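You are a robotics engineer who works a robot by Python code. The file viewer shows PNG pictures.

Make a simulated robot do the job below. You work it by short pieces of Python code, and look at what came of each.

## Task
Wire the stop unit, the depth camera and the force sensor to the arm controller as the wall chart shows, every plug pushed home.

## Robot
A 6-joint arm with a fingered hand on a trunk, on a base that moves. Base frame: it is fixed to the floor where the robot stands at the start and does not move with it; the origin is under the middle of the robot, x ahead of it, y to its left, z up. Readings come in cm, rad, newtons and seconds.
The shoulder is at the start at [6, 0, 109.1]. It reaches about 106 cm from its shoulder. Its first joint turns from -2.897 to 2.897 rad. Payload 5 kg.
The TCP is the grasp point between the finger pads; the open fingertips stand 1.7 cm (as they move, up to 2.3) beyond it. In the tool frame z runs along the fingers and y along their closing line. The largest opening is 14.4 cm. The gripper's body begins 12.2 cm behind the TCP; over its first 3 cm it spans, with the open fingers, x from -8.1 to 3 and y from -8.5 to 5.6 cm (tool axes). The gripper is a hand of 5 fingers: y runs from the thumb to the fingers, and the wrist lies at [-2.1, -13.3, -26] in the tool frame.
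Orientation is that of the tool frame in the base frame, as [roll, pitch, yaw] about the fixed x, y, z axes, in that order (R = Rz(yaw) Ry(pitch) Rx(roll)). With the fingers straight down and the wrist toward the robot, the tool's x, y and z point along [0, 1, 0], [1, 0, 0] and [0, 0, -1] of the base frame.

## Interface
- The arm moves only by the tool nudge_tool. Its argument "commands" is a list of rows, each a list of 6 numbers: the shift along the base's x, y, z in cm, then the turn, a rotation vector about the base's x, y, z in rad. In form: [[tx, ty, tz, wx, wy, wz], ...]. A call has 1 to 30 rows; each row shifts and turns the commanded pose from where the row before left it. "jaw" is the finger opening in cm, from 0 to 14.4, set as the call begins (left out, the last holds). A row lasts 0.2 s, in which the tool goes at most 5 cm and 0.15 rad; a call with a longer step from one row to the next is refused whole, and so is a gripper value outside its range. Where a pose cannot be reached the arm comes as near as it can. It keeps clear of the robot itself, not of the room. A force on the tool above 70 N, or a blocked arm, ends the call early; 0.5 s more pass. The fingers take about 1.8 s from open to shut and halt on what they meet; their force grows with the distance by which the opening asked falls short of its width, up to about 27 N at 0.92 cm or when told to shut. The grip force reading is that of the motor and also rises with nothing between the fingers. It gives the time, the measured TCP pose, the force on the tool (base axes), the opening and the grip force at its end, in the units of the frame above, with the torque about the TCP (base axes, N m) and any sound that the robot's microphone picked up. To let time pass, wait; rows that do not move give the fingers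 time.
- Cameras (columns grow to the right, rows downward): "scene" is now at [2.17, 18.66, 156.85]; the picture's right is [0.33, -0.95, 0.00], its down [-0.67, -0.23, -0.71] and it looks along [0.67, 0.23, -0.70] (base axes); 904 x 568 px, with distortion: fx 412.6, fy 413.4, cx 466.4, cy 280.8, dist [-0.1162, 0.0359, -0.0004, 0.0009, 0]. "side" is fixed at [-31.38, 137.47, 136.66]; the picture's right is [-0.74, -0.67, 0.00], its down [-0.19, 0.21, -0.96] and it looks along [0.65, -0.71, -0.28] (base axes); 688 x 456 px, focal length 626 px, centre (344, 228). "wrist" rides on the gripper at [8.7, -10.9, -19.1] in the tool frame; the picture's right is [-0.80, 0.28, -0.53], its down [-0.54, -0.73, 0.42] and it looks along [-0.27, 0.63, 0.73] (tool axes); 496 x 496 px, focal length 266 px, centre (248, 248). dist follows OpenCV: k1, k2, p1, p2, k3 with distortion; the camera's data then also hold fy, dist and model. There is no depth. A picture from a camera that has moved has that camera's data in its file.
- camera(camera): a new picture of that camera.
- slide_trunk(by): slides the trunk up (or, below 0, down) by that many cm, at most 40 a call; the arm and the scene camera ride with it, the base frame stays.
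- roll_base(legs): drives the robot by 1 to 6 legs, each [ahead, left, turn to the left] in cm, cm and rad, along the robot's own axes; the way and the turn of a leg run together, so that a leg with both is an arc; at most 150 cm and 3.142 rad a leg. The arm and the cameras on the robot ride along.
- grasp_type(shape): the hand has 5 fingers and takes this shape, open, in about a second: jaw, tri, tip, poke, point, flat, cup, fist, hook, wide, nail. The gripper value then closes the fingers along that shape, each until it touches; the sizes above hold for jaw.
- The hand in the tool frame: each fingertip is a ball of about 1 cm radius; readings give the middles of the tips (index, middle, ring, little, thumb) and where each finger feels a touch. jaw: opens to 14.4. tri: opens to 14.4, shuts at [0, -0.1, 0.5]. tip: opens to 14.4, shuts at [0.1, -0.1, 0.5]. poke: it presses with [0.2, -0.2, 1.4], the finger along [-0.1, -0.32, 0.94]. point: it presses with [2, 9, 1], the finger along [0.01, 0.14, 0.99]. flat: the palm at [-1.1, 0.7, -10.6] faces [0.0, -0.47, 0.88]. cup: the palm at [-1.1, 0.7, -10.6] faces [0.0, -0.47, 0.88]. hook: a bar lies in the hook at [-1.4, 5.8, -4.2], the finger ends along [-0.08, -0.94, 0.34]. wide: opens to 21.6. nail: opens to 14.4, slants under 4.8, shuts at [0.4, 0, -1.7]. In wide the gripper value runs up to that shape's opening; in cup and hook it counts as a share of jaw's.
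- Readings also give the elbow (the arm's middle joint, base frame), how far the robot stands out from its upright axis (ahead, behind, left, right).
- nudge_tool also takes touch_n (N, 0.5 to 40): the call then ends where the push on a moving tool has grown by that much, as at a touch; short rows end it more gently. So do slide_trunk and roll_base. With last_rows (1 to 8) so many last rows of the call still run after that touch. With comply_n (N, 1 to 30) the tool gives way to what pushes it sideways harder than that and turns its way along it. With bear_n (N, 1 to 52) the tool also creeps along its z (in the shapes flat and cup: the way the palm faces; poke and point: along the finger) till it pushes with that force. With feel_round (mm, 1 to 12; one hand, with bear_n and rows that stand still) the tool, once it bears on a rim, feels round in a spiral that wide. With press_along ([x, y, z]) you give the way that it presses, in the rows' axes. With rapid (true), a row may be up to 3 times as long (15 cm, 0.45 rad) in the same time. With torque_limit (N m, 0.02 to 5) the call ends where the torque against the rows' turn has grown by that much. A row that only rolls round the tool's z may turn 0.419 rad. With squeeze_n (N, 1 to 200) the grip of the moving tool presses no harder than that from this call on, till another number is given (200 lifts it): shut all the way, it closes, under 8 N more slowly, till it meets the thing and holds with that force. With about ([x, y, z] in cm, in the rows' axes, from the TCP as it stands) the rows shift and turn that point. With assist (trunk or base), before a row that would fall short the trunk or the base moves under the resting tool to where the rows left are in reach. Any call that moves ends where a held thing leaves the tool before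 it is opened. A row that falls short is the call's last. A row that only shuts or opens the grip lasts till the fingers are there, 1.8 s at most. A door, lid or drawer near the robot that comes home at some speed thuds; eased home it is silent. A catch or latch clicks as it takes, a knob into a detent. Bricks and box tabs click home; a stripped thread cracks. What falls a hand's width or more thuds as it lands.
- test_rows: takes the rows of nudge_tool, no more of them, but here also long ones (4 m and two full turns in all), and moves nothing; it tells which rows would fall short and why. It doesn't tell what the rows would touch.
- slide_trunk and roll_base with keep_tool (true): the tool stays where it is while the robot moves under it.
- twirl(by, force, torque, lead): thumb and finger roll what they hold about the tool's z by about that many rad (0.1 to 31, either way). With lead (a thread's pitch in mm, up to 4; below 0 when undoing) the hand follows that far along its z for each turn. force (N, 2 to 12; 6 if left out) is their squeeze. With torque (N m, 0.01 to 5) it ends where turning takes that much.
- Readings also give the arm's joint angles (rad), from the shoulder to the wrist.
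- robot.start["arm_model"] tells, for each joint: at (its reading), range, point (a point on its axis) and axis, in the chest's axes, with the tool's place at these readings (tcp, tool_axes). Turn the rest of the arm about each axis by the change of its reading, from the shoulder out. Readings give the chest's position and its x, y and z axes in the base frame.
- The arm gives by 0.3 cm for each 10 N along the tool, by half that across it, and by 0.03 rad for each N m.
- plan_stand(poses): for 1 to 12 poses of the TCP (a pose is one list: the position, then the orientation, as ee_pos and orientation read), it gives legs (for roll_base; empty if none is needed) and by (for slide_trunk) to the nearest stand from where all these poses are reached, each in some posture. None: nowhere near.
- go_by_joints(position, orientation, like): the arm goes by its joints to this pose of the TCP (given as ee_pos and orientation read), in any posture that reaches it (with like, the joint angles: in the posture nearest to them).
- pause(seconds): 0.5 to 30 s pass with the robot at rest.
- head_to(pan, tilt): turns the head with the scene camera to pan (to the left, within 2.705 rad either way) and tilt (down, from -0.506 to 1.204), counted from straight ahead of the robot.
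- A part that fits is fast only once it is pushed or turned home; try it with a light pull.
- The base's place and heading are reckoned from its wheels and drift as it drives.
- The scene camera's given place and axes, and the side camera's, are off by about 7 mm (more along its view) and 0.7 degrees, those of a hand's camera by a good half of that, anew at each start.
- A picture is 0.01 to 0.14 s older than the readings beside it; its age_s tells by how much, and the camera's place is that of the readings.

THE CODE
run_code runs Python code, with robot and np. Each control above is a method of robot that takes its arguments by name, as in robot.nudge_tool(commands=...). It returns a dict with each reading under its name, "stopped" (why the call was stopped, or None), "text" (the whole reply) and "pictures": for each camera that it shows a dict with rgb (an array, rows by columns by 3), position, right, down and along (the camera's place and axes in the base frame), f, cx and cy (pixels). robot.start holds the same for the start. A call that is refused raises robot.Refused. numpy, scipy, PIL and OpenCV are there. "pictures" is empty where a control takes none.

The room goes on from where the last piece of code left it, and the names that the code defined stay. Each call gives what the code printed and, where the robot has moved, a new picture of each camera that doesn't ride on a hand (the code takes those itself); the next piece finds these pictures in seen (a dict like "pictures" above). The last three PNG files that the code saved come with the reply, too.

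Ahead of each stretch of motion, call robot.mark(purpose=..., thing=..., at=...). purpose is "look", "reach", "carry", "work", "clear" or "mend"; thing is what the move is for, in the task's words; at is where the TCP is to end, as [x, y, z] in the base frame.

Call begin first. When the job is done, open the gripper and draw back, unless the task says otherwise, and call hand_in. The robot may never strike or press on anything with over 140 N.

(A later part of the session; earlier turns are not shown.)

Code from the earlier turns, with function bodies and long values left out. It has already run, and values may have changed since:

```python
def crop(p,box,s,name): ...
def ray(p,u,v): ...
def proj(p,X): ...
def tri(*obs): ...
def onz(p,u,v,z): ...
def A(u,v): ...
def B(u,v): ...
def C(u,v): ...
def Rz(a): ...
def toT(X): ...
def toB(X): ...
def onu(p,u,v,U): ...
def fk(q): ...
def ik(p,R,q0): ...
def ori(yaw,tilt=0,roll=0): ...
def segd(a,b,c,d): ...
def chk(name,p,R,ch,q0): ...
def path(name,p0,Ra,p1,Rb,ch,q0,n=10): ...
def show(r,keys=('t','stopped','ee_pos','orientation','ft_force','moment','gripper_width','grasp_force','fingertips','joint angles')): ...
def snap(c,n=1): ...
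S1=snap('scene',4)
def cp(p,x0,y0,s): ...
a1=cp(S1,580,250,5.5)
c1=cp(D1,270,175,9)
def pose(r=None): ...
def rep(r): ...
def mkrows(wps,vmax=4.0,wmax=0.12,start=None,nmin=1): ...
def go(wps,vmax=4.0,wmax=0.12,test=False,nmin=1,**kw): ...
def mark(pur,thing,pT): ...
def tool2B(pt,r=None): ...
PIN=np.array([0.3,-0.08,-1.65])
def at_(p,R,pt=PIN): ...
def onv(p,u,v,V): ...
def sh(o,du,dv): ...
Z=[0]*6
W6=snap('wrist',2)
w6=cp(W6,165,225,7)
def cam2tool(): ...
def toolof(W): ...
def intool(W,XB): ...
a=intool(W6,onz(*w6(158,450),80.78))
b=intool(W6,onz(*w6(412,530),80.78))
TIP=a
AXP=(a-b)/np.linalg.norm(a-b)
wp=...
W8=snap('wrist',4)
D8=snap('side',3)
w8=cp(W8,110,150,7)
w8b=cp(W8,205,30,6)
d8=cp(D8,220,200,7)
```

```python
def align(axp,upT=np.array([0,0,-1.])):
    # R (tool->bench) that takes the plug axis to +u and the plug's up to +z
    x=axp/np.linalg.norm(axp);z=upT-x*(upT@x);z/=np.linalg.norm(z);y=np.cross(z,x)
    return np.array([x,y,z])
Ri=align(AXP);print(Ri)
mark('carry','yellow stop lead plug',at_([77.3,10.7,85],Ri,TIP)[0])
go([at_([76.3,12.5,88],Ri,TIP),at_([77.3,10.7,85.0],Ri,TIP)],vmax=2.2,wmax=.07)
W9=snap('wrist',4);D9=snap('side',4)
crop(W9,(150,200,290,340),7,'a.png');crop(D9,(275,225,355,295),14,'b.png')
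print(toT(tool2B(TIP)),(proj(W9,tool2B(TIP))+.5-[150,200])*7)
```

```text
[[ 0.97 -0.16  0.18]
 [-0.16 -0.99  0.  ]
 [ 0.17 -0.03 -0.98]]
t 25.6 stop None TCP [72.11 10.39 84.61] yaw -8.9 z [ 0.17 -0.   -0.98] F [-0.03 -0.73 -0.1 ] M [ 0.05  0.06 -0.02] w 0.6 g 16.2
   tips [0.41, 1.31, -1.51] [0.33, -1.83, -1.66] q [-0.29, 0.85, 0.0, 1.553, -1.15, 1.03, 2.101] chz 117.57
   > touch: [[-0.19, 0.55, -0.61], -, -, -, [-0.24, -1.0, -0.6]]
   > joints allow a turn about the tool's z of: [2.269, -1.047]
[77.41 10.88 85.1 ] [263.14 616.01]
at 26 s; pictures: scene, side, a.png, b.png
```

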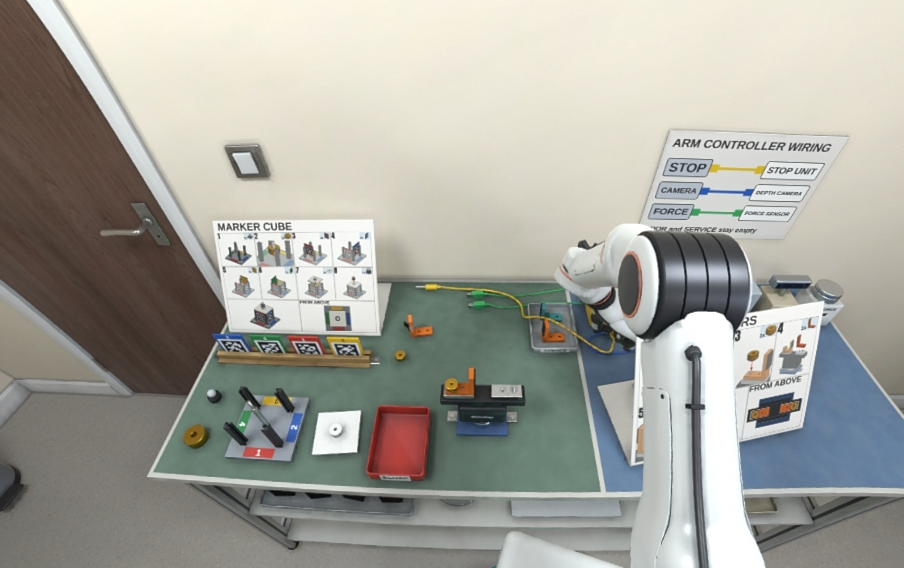

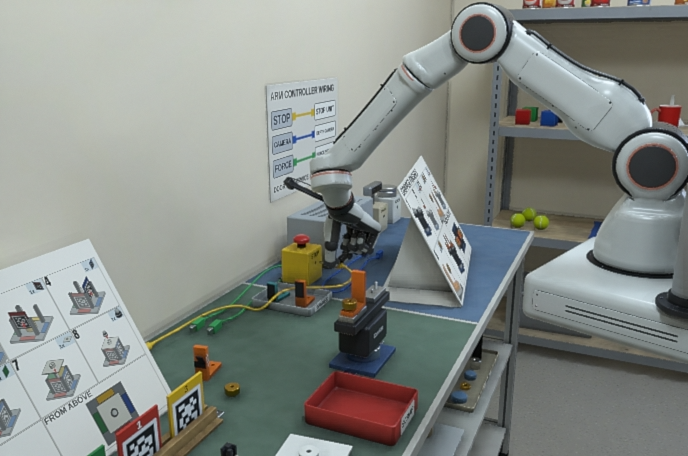

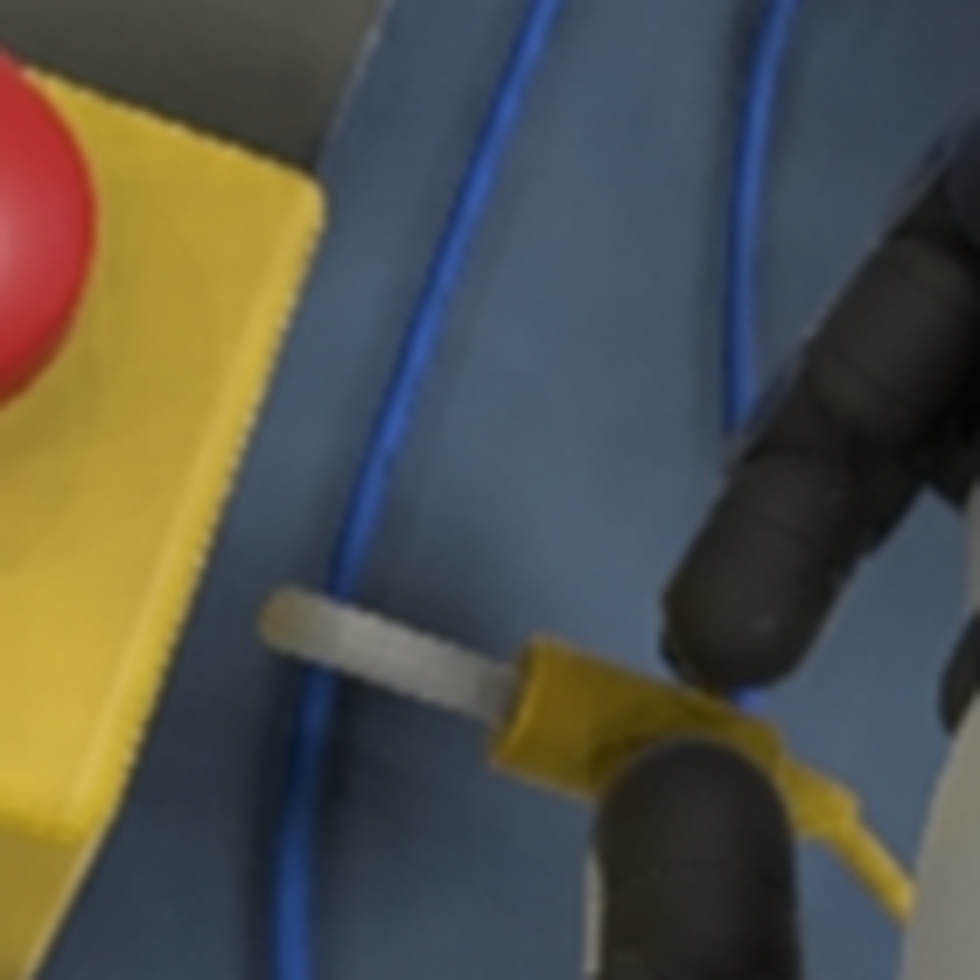

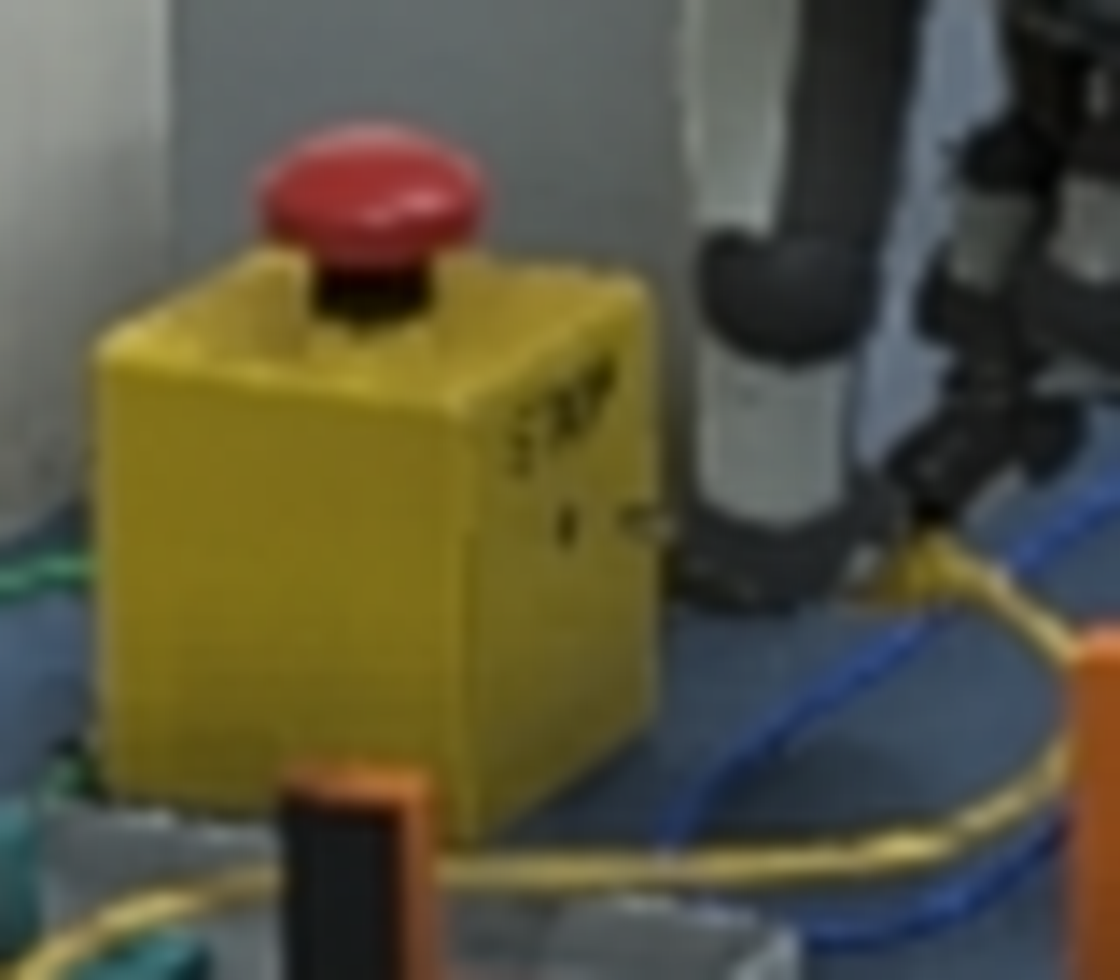

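```python
w9=cp(W9,150,200,7);d9=cp(D9,275,225,14)
crop(W9,(70,170,230,350),6,'a.png')
print(toT(onz(*w9(330,188),88)),toT(onz(*w9(100,842),88)))
print(toT(tri(w9(330,188),w8(740,310))[0]),toT(tri(w9(100,842),w8(520,577))[0]))
Xt=tool2B(TIP);off=proj(D9,Xt)-np.array(d9(615,520)[1:]);print(off)
for du,dv in (off,(2.2,2.5)):
    print('hole',toT(tri(w8(596,552),sh(d9(567,527),du,dv))[0]),'tip',toT(tri(w9(260,615),sh(d9(615,520),du,dv))[0]))
```

```text
[78.41  7.   88.  ] [78.39 14.71 88.  ]
[78.45  7.61 88.78] [78.48 15.05 89.04]
[1.36 3.05]
hole [78.53 10.62 84.7 ] tip [77.44 10.86 85.08]
hole [78.42 10.63 84.83] tip [77.35 10.83 85.18]
at 26 s; pictures: a.png
```

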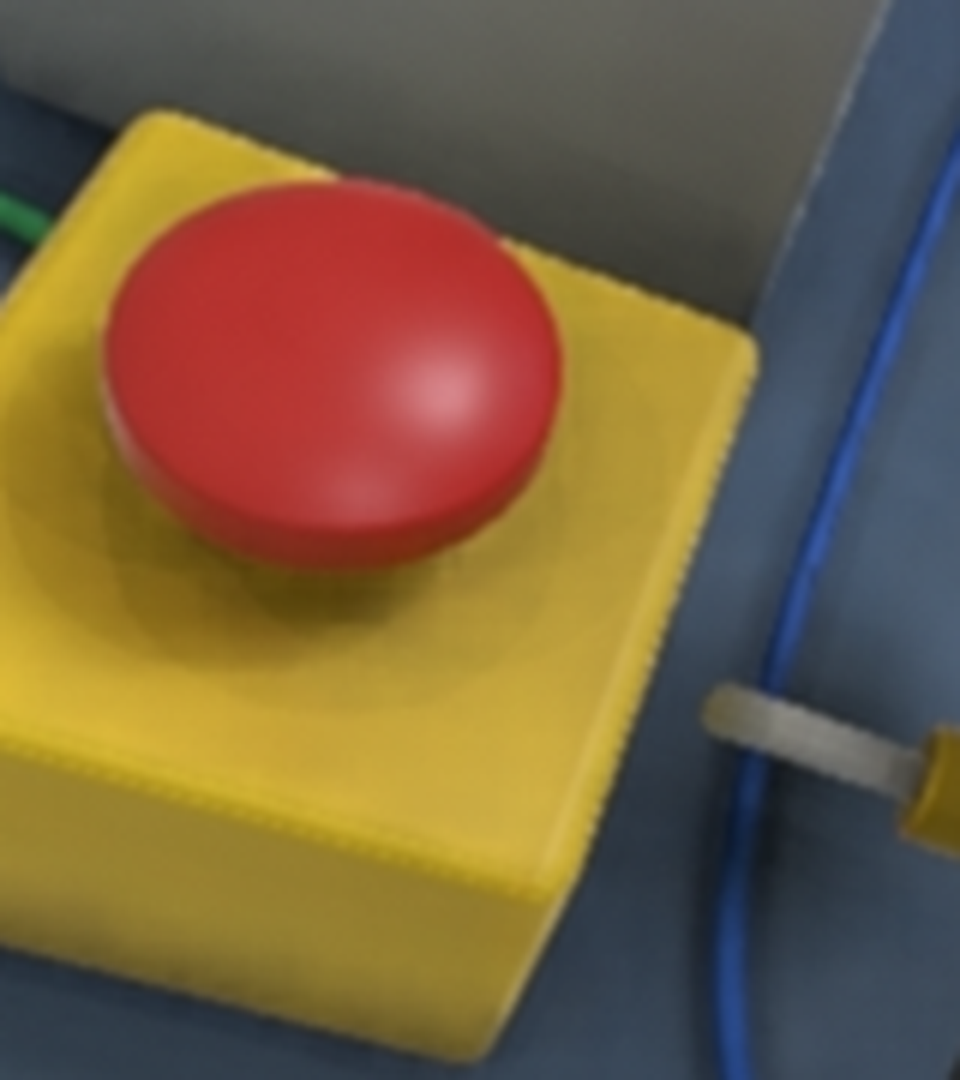

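```python
def rel(steps,**kw):
    rows=[list(toB(s[:3]))+list(toB(s[3:]) if len(s)>3 else [0,0,0]) for s in steps]
    r=rep(robot.nudge_tool(commands=[[float(x) for x in q] for q in rows],**kw))
    print('   plug tip',toT(tool2B(TIP)));return r
mark('work','yellow plug into the stop unit',[76.2,10.3,84.3])
r=rel([[.25,-.08,-.18],[.3,-.04,-.12]]+[[.25,0,0]]*8,touch_n=3)
W10=snap('wrist',2);D10=snap('side',3)
crop(W10,(150,200,290,340),7,'a.png');crop(D10,(275,225,355,295),14,'b.png')
```

```text
t 27.3 stop stopped in row 6: the force on the tool changed by as much as was asked; the commanded pose now lies on the row's line, as far along as the tool got TCP [73.03 10.27 84.23] yaw -8.9 z [ 0.17 -0.   -0.98] F [ 0.35  0.1  -0.5 ] M [ 0.01 -0.01 -0.03] w 0.01 g 16.0
   tips [0.63, 0.53, -1.78] [0.34, -1.01, -2.04] q [-0.288, 0.88, 0.0, 1.508, -1.147, 1.04, 2.084] chz 117.57
   > joints allow a turn about the tool's z of: [2.269, -1.047]
   > stopped in row 6: the force on the tool changed by as much as was asked; the commanded pose now lies on the row's line, as far along as the tool got
   plug tip [78.33 10.76 84.72]
at 27 s; pictures: scene, side, a.png, b.png
```

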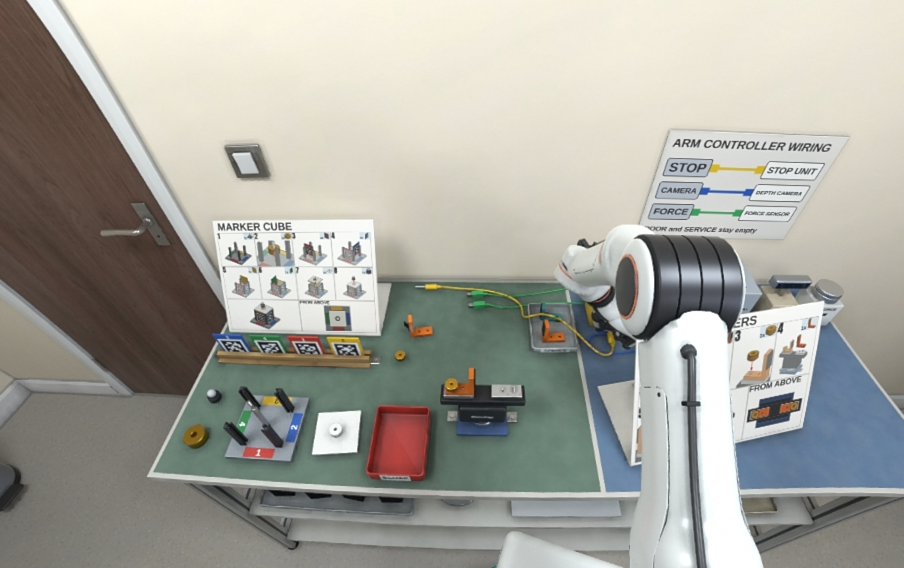

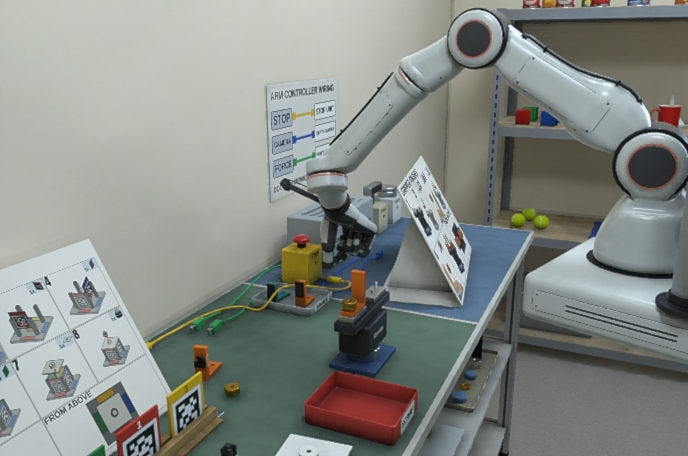

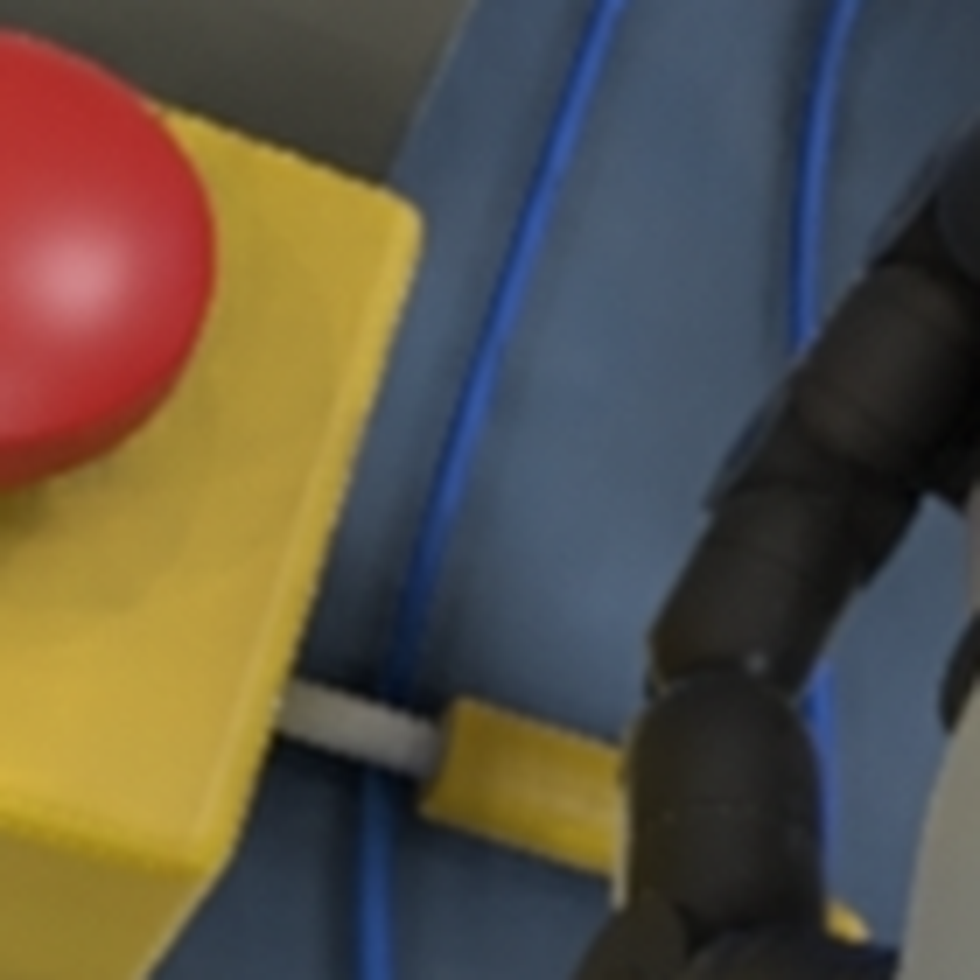

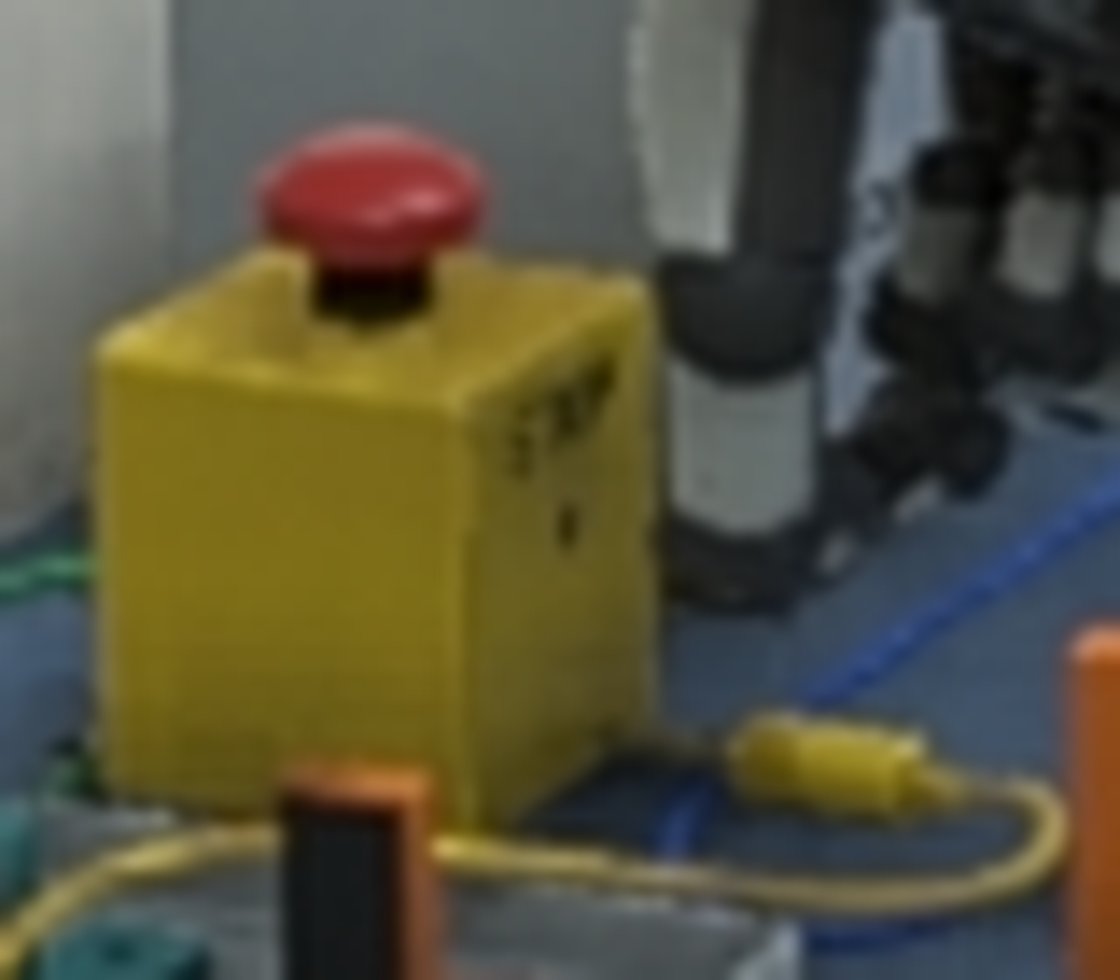

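```python
w10=cp(W10,150,200,7);d10=cp(D10,275,225,14)
for k,o in {'front':w10(440,757),'pin':w10(290,707),'edgeR1':w10(470,700),'edgeR2':w10(615,748),'edgeL1':w10(420,815),'edgeL2':w10(605,872),'boot':w10(850,930)}.items(): print(k,toT(onz(*o,80.8)))
for k,o in {'front':sh(d10(738,757),1.4,3),'rear':sh(d10(905,775),1.4,3)}.items(): print(k,onv(*o,11.0))
print('tray',toT(onz(W8,215,330,81.8)),toT(onz(W8,101,266,81.8)),toT(onz(W8,160,444,81.8)),toT(onz(W8,6,360,81.8)))
crop(W10,(0,0,496,496),2,'a.png')
```

```text
front [75.32 10.12 80.8 ]
pin [77.46 10.08 80.8 ]
edgeR1 [75.11  9.2  80.8 ]
edgeR2 [72.91  9.22 80.8 ]
edgeL1 [75.39 10.98 80.8 ]
edgeL2 [72.71 10.99 80.8 ]
boot [68.98 10.76 80.8 ]
front [74.99 11.   81.1 ]
rear [71.78 11.   81.28]
tray [70.1 19.5 81.8] [84.67 19.67 81.8 ] [69.97 30.87 81.8 ] [84.86 30.7  81.8 ]
at 27 s; pictures: a.png
```

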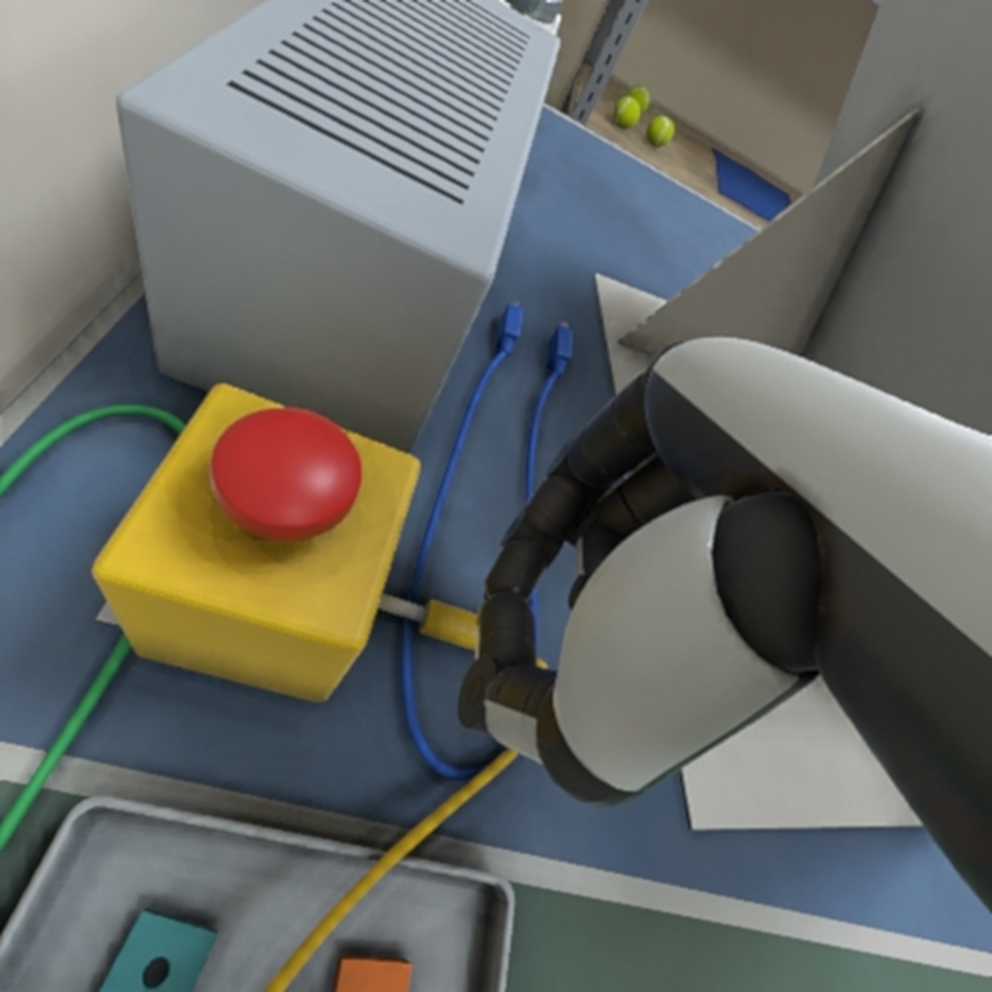

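```python
Ry0=ori(0,10)
mark('mend','yellow stop lead plug',at_([73.35,10.15,81.2],Ry0)[0])
go([at_([73.3,10.15,83.6],Ry0)],vmax=.8,wmax=.04,jaw=2.8,nmin=5)
W11=snap('wrist',2);crop(W11,(150,220,290,360),7,'a.png')
```

```text
t 28.8 stop None TCP [73.21 10.09 81.96] yaw -0.4 z [ 0.17 -0.   -0.98] F [ 0.38 -0.44  0.2 ] M [-0.02 -0.03 -0.02] w 2.8 g 0.1
   tips [0.37, 2.44, -1.61] [0.28, -2.61, -1.81] q [-0.283, 0.894, 0.0, 1.566, -1.25, 0.911, 2.138] chz 117.57
   > joints allow a turn about the tool's z of: [2.443, -1.047]
at 29 s; pictures: scene, side, a.png
```

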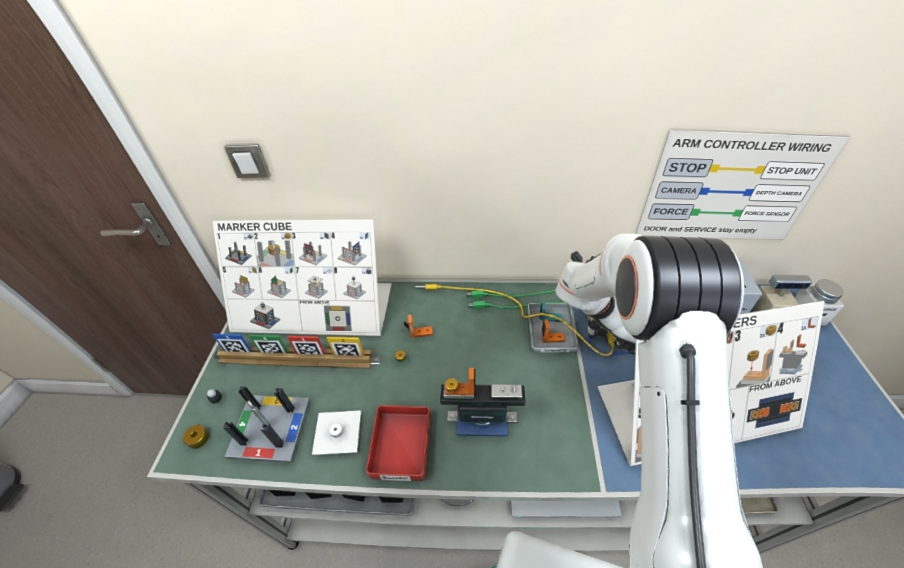

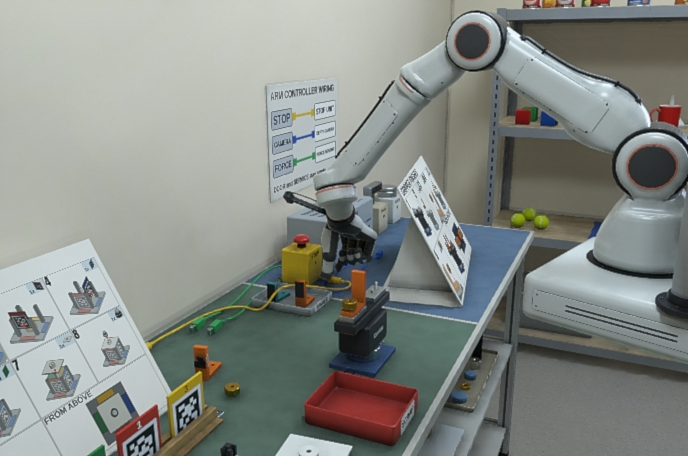

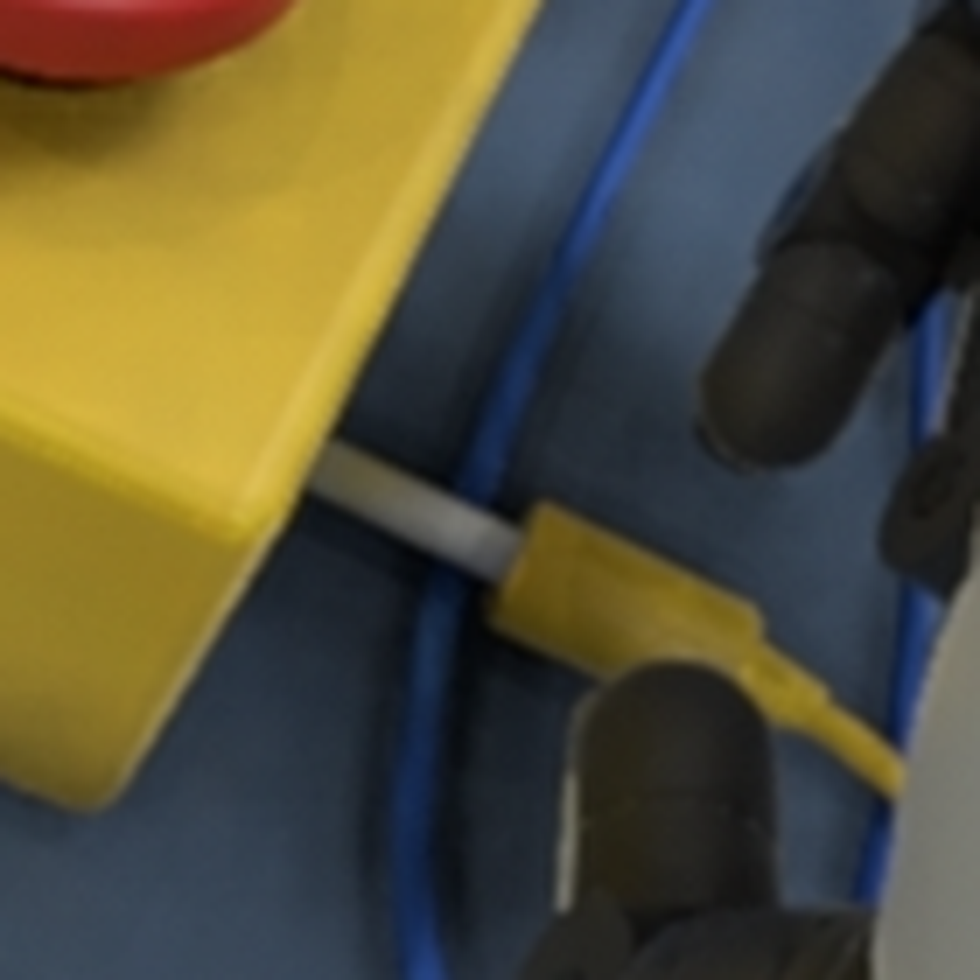

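```python
w11=cp(W11,150,220,7)
f=toT(onz(*w11(512,562),80.82));rr=toT(onz(*w11(742,668),80.82));print(f,rr)
p,R=pose();pin=p+R@PIN;print(pin)
tgt=np.array([f[0]-1.85,(f[1]+rr[1])/2]);d=tgt-pin[:2];print(d)
d=np.clip(d,-.4,.4)
r=rel([[d[0]/2,d[1]/2,-.5],[d[0]/2,d[1]/2,-.5],[0,0,-.5]]+[[0,0,-.25]]*7,touch_n=3)
W12=snap('wrist',2);crop(W12,(150,220,290,360),7,'a.png')
```

```text
[75.27 10.09 80.82] [71.92 10.02 80.82]
[73.23 10.17 83.64]
[ 0.2  -0.11]
t 31.3 stop stopped in row 10: the force on the tool changed by as much as was asked; the commanded pose now lies on the row's line, as far along as the tool got TCP [73.46  9.97 79.42] yaw -0.5 z [ 0.17 -0.   -0.98] F [ 0.19 -0.06  0.4 ] M [ 0.   -0.02 -0.01] w 2.87 g 0.1
   tips [0.29, 2.48, -1.52] [0.28, -2.61, -1.81] q [-0.279, 0.951, 0.0, 1.536, -1.271, 0.892, 2.178] chz 117.56
   > touch: [[-0.31, 1.81, -0.65], -, -, -, [-0.28, -1.61, -0.71]]
   > joints allow a turn about the tool's z of: [1.745, -1.047]
   > stopped in row 10: the force on the tool changed by as much as was asked; the commanded pose now lies on the row's line, as far along as the tool got
   plug tip [78.63 11.22 79.9 ]
at 31 s; pictures: scene, side, a.png
```

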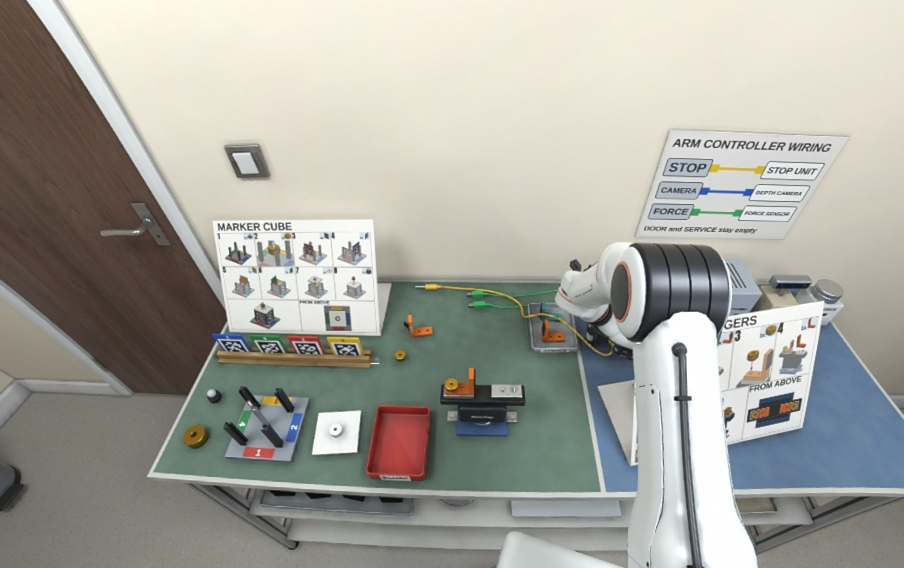

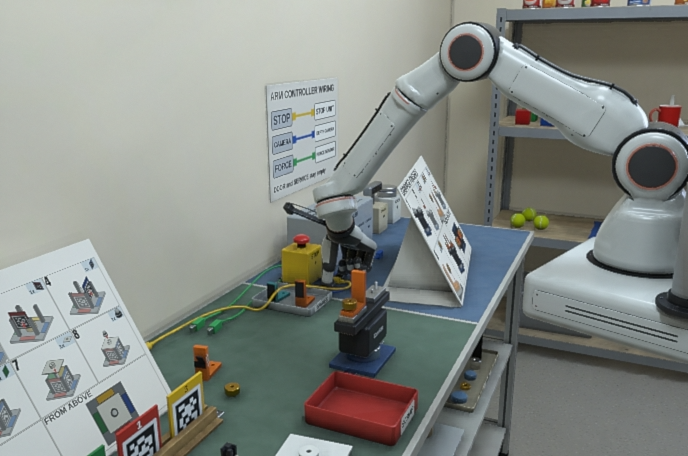

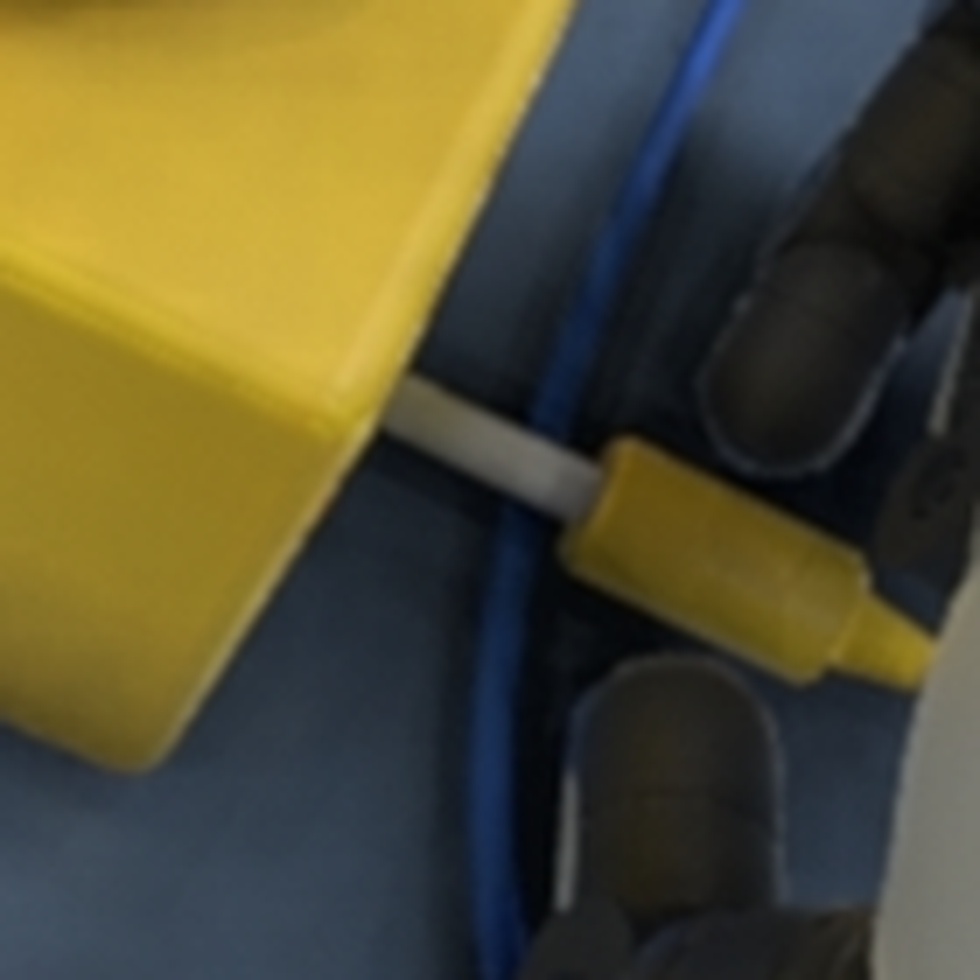

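```python
r=rep(robot.nudge_tool(commands=[Z]*4,jaw=0,squeeze_n=7,bear_n=2,press_along=[0,0,-1]))
W13=snap('wrist',2);crop(W13,(150,220,290,360),7,'a.png')
r=rel([[-.1,0,.25],[-.2,0,.5],[-.3,0,.7],[-.3,0,.7]],jaw=0,squeeze_n=200)
W14=snap('wrist',2);crop(W14,(150,220,290,360),7,'b.png')
```

```text
t 33.0 stop None TCP [73.44  9.95 79.4 ] yaw -0.5 z [ 0.17 -0.   -0.98] F [ 0.2  -0.69  0.6 ] M [-0.   -0.01 -0.01] w 1.0 g 6.8
   tips [0.48, 1.34, -1.68] [0.37, -1.83, -1.82] q [-0.279, 0.951, 0.0, 1.536, -1.271, 0.892, 2.178] chz 117.57
   > mean force: [-0.19, -0.24, 1.82]
   > touch: [[0.4, 0.7, -1.51], -, -, -, [0.21, -0.96, -1.44]]
   > joints allow a turn about the tool's z of: [1.745, -1.047]
t 34.2 stop None TCP [72.6  10.   81.51] yaw -0.5 z [ 0.17 -0.   -0.98] F [-0.31 -0.64  0.4 ] M [-0.   -0.01  0.  ] w 0.82 g 12.0
   tips [0.36, 1.3, -1.6] [0.38, -1.73, -1.78] q [-0.279, 0.887, 0.0, 1.592, -1.265, 0.895, 2.166] chz 117.57
   > touch: [[0.45, 0.55, -1.52], -, -, -, [0.29, -0.88, -1.58]]
   > joints allow a turn about the tool's z of: [2.443, -1.047]
   plug tip [77.77 11.25 81.99]
at 34 s; pictures: scene, side, a.png, b.png
```

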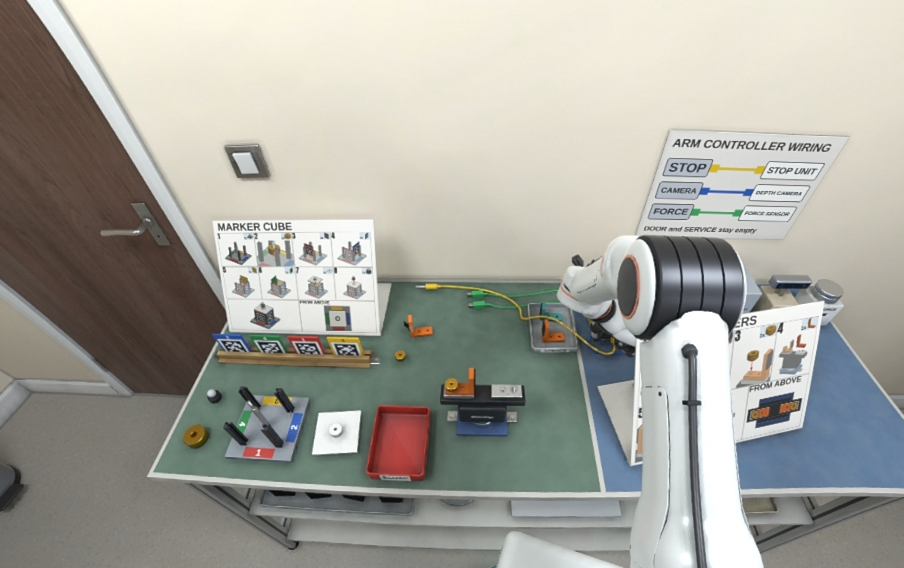

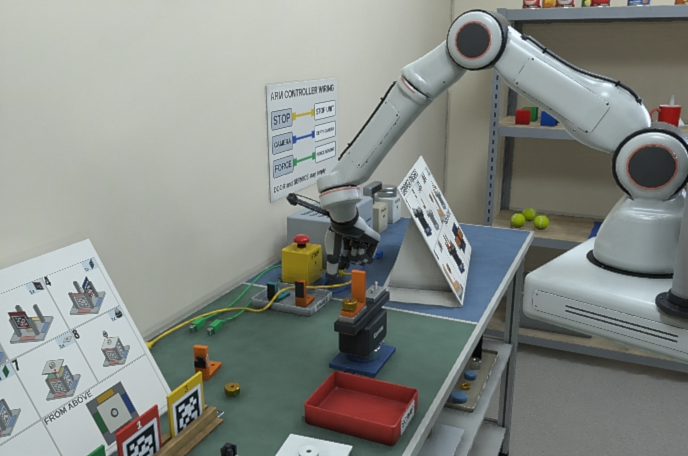

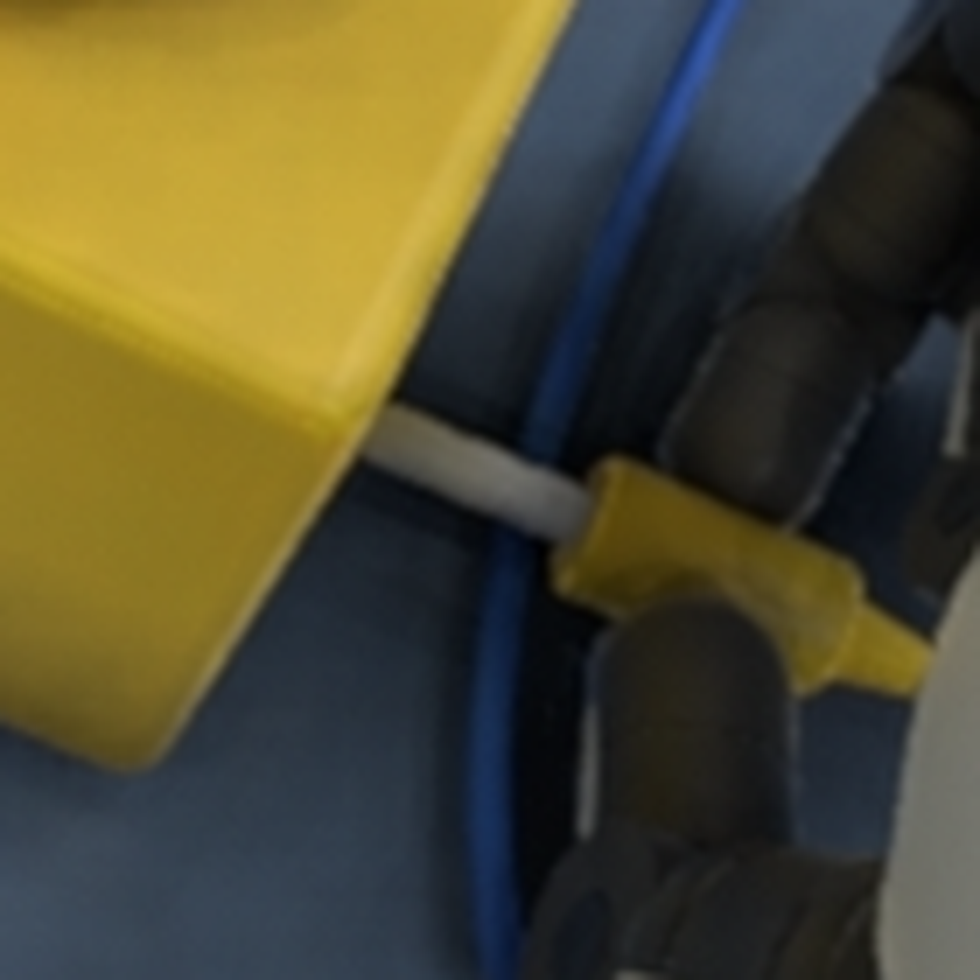

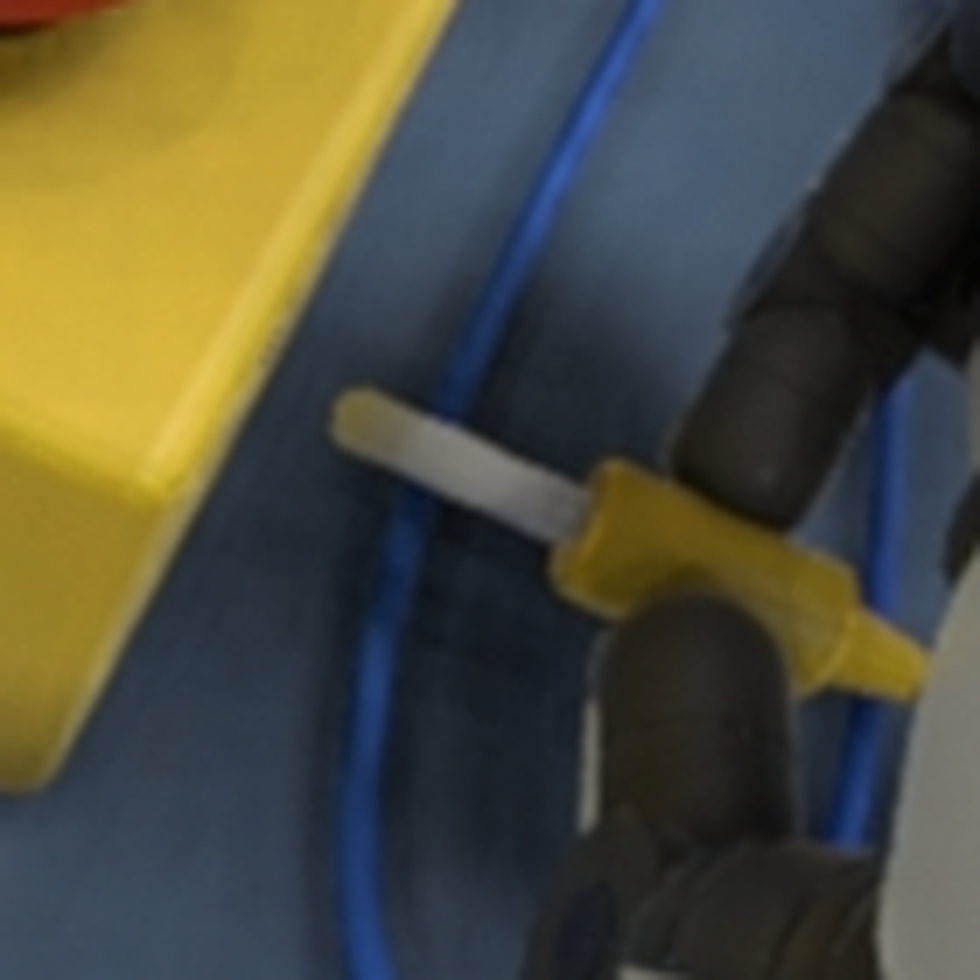

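```python
for nm,bl,br,h,tl,tr in [('side',d9(470,840),d9(655,724),d9(567,527),d9(462,405),d9(648,283)),('S1',a1(57,417),a1(205,417),a1(151,353),a1(90,303),a1(246,303))]:
    A_=toT(onz(*bl,80.04));B_=toT(onz(*br,80.04));U=(A_[0]+B_[0])/2
    print(nm,A_,B_,onu(*h,U),onu(*tl,U),onu(*tr,U))
for nm,bl,hs,tl,tr in [('side',c1(552,845),[c1(603,657),c1(680,604),c1(755,555),c1(822,510),c1(890,464)],c1(548,428),c1(922,207)),('S1',a1(320,415),[a1(413,353),a1(526,355),a1(638,355),a1(749,355)],a1(392,240),a1(1000,242))]:
    A_=toT(onz(*bl,80.04));U=A_[0]
    print(nm,A_,[onu(*h,U) for h in hs],onu(*tl,U),onu(*tr,U))
w14=cp(W14,150,220,7);w13=cp(W13,150,220,7)
for z in (80.85,80.95):
    b=onz(*w13(578,520),z);c=onz(*w13(925,678),z);a=onz(*w13(333,412),z)
    print(toT(a),toT(b),toT(c),intool(W13,a),intool(W13,b),intool(W13,c),np.linalg.norm(a-b),np.linalg.norm(b-c))
D14=snap('side',4);crop(D14,(275,235,355,305),14,'b.png');crop(S1,(580,275,680,335),13,'a.png')
```

```text
side [79.94 12.41 80.04] [79.53  5.89 80.04] [79.74  8.9  84.78] [79.74 12.82 88.27] [79.74  5.56 88.37]
S1 [79.54 12.27 80.04] [79.56  4.89 80.04] [79.55  8.78 84.81] [79.55 12.52 88.31] [79.55  5.16 88.36]
side [79.82 -0.4  80.04] [array([79.82, -3.99, 84.78]), array([79.82, -9.58, 84.83]), array([ 79.82, -15.34,  84.79]), array([ 79.82, -20.78,  84.79]), array([ 79.82, -26.61,  84.81])] [79.82 -0.31 92.8 ] [ 79.82 -29.19  93.02]
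S1 [79.69 -0.95 80.04] [array([79.69, -4.14, 84.7 ]), array([79.69, -9.85, 84.57]), array([ 79.69, -15.55,  84.57]), array([ 79.69, -21.28,  84.58])] [79.69 -0.55 92.49] [ 79.69 -30.24  92.6 ]
[78.31 10.45 80.85] [75.24 10.32 80.85] [70.62 10.19 80.85] [ 5.04 -0.61 -0.61] [ 2.02 -0.46 -1.14] [-2.54 -0.3  -1.95] 3.069610711311087 4.62833916554145
[78.31 10.5  80.95] [75.26 10.38 80.95] [70.66 10.24 80.95] [ 5.06 -0.67 -0.71] [ 2.05 -0.52 -1.24] [-2.48 -0.36 -2.04] 3.053377973546357 4.603863548589882
at 34 s; pictures: b.png, a.png
```

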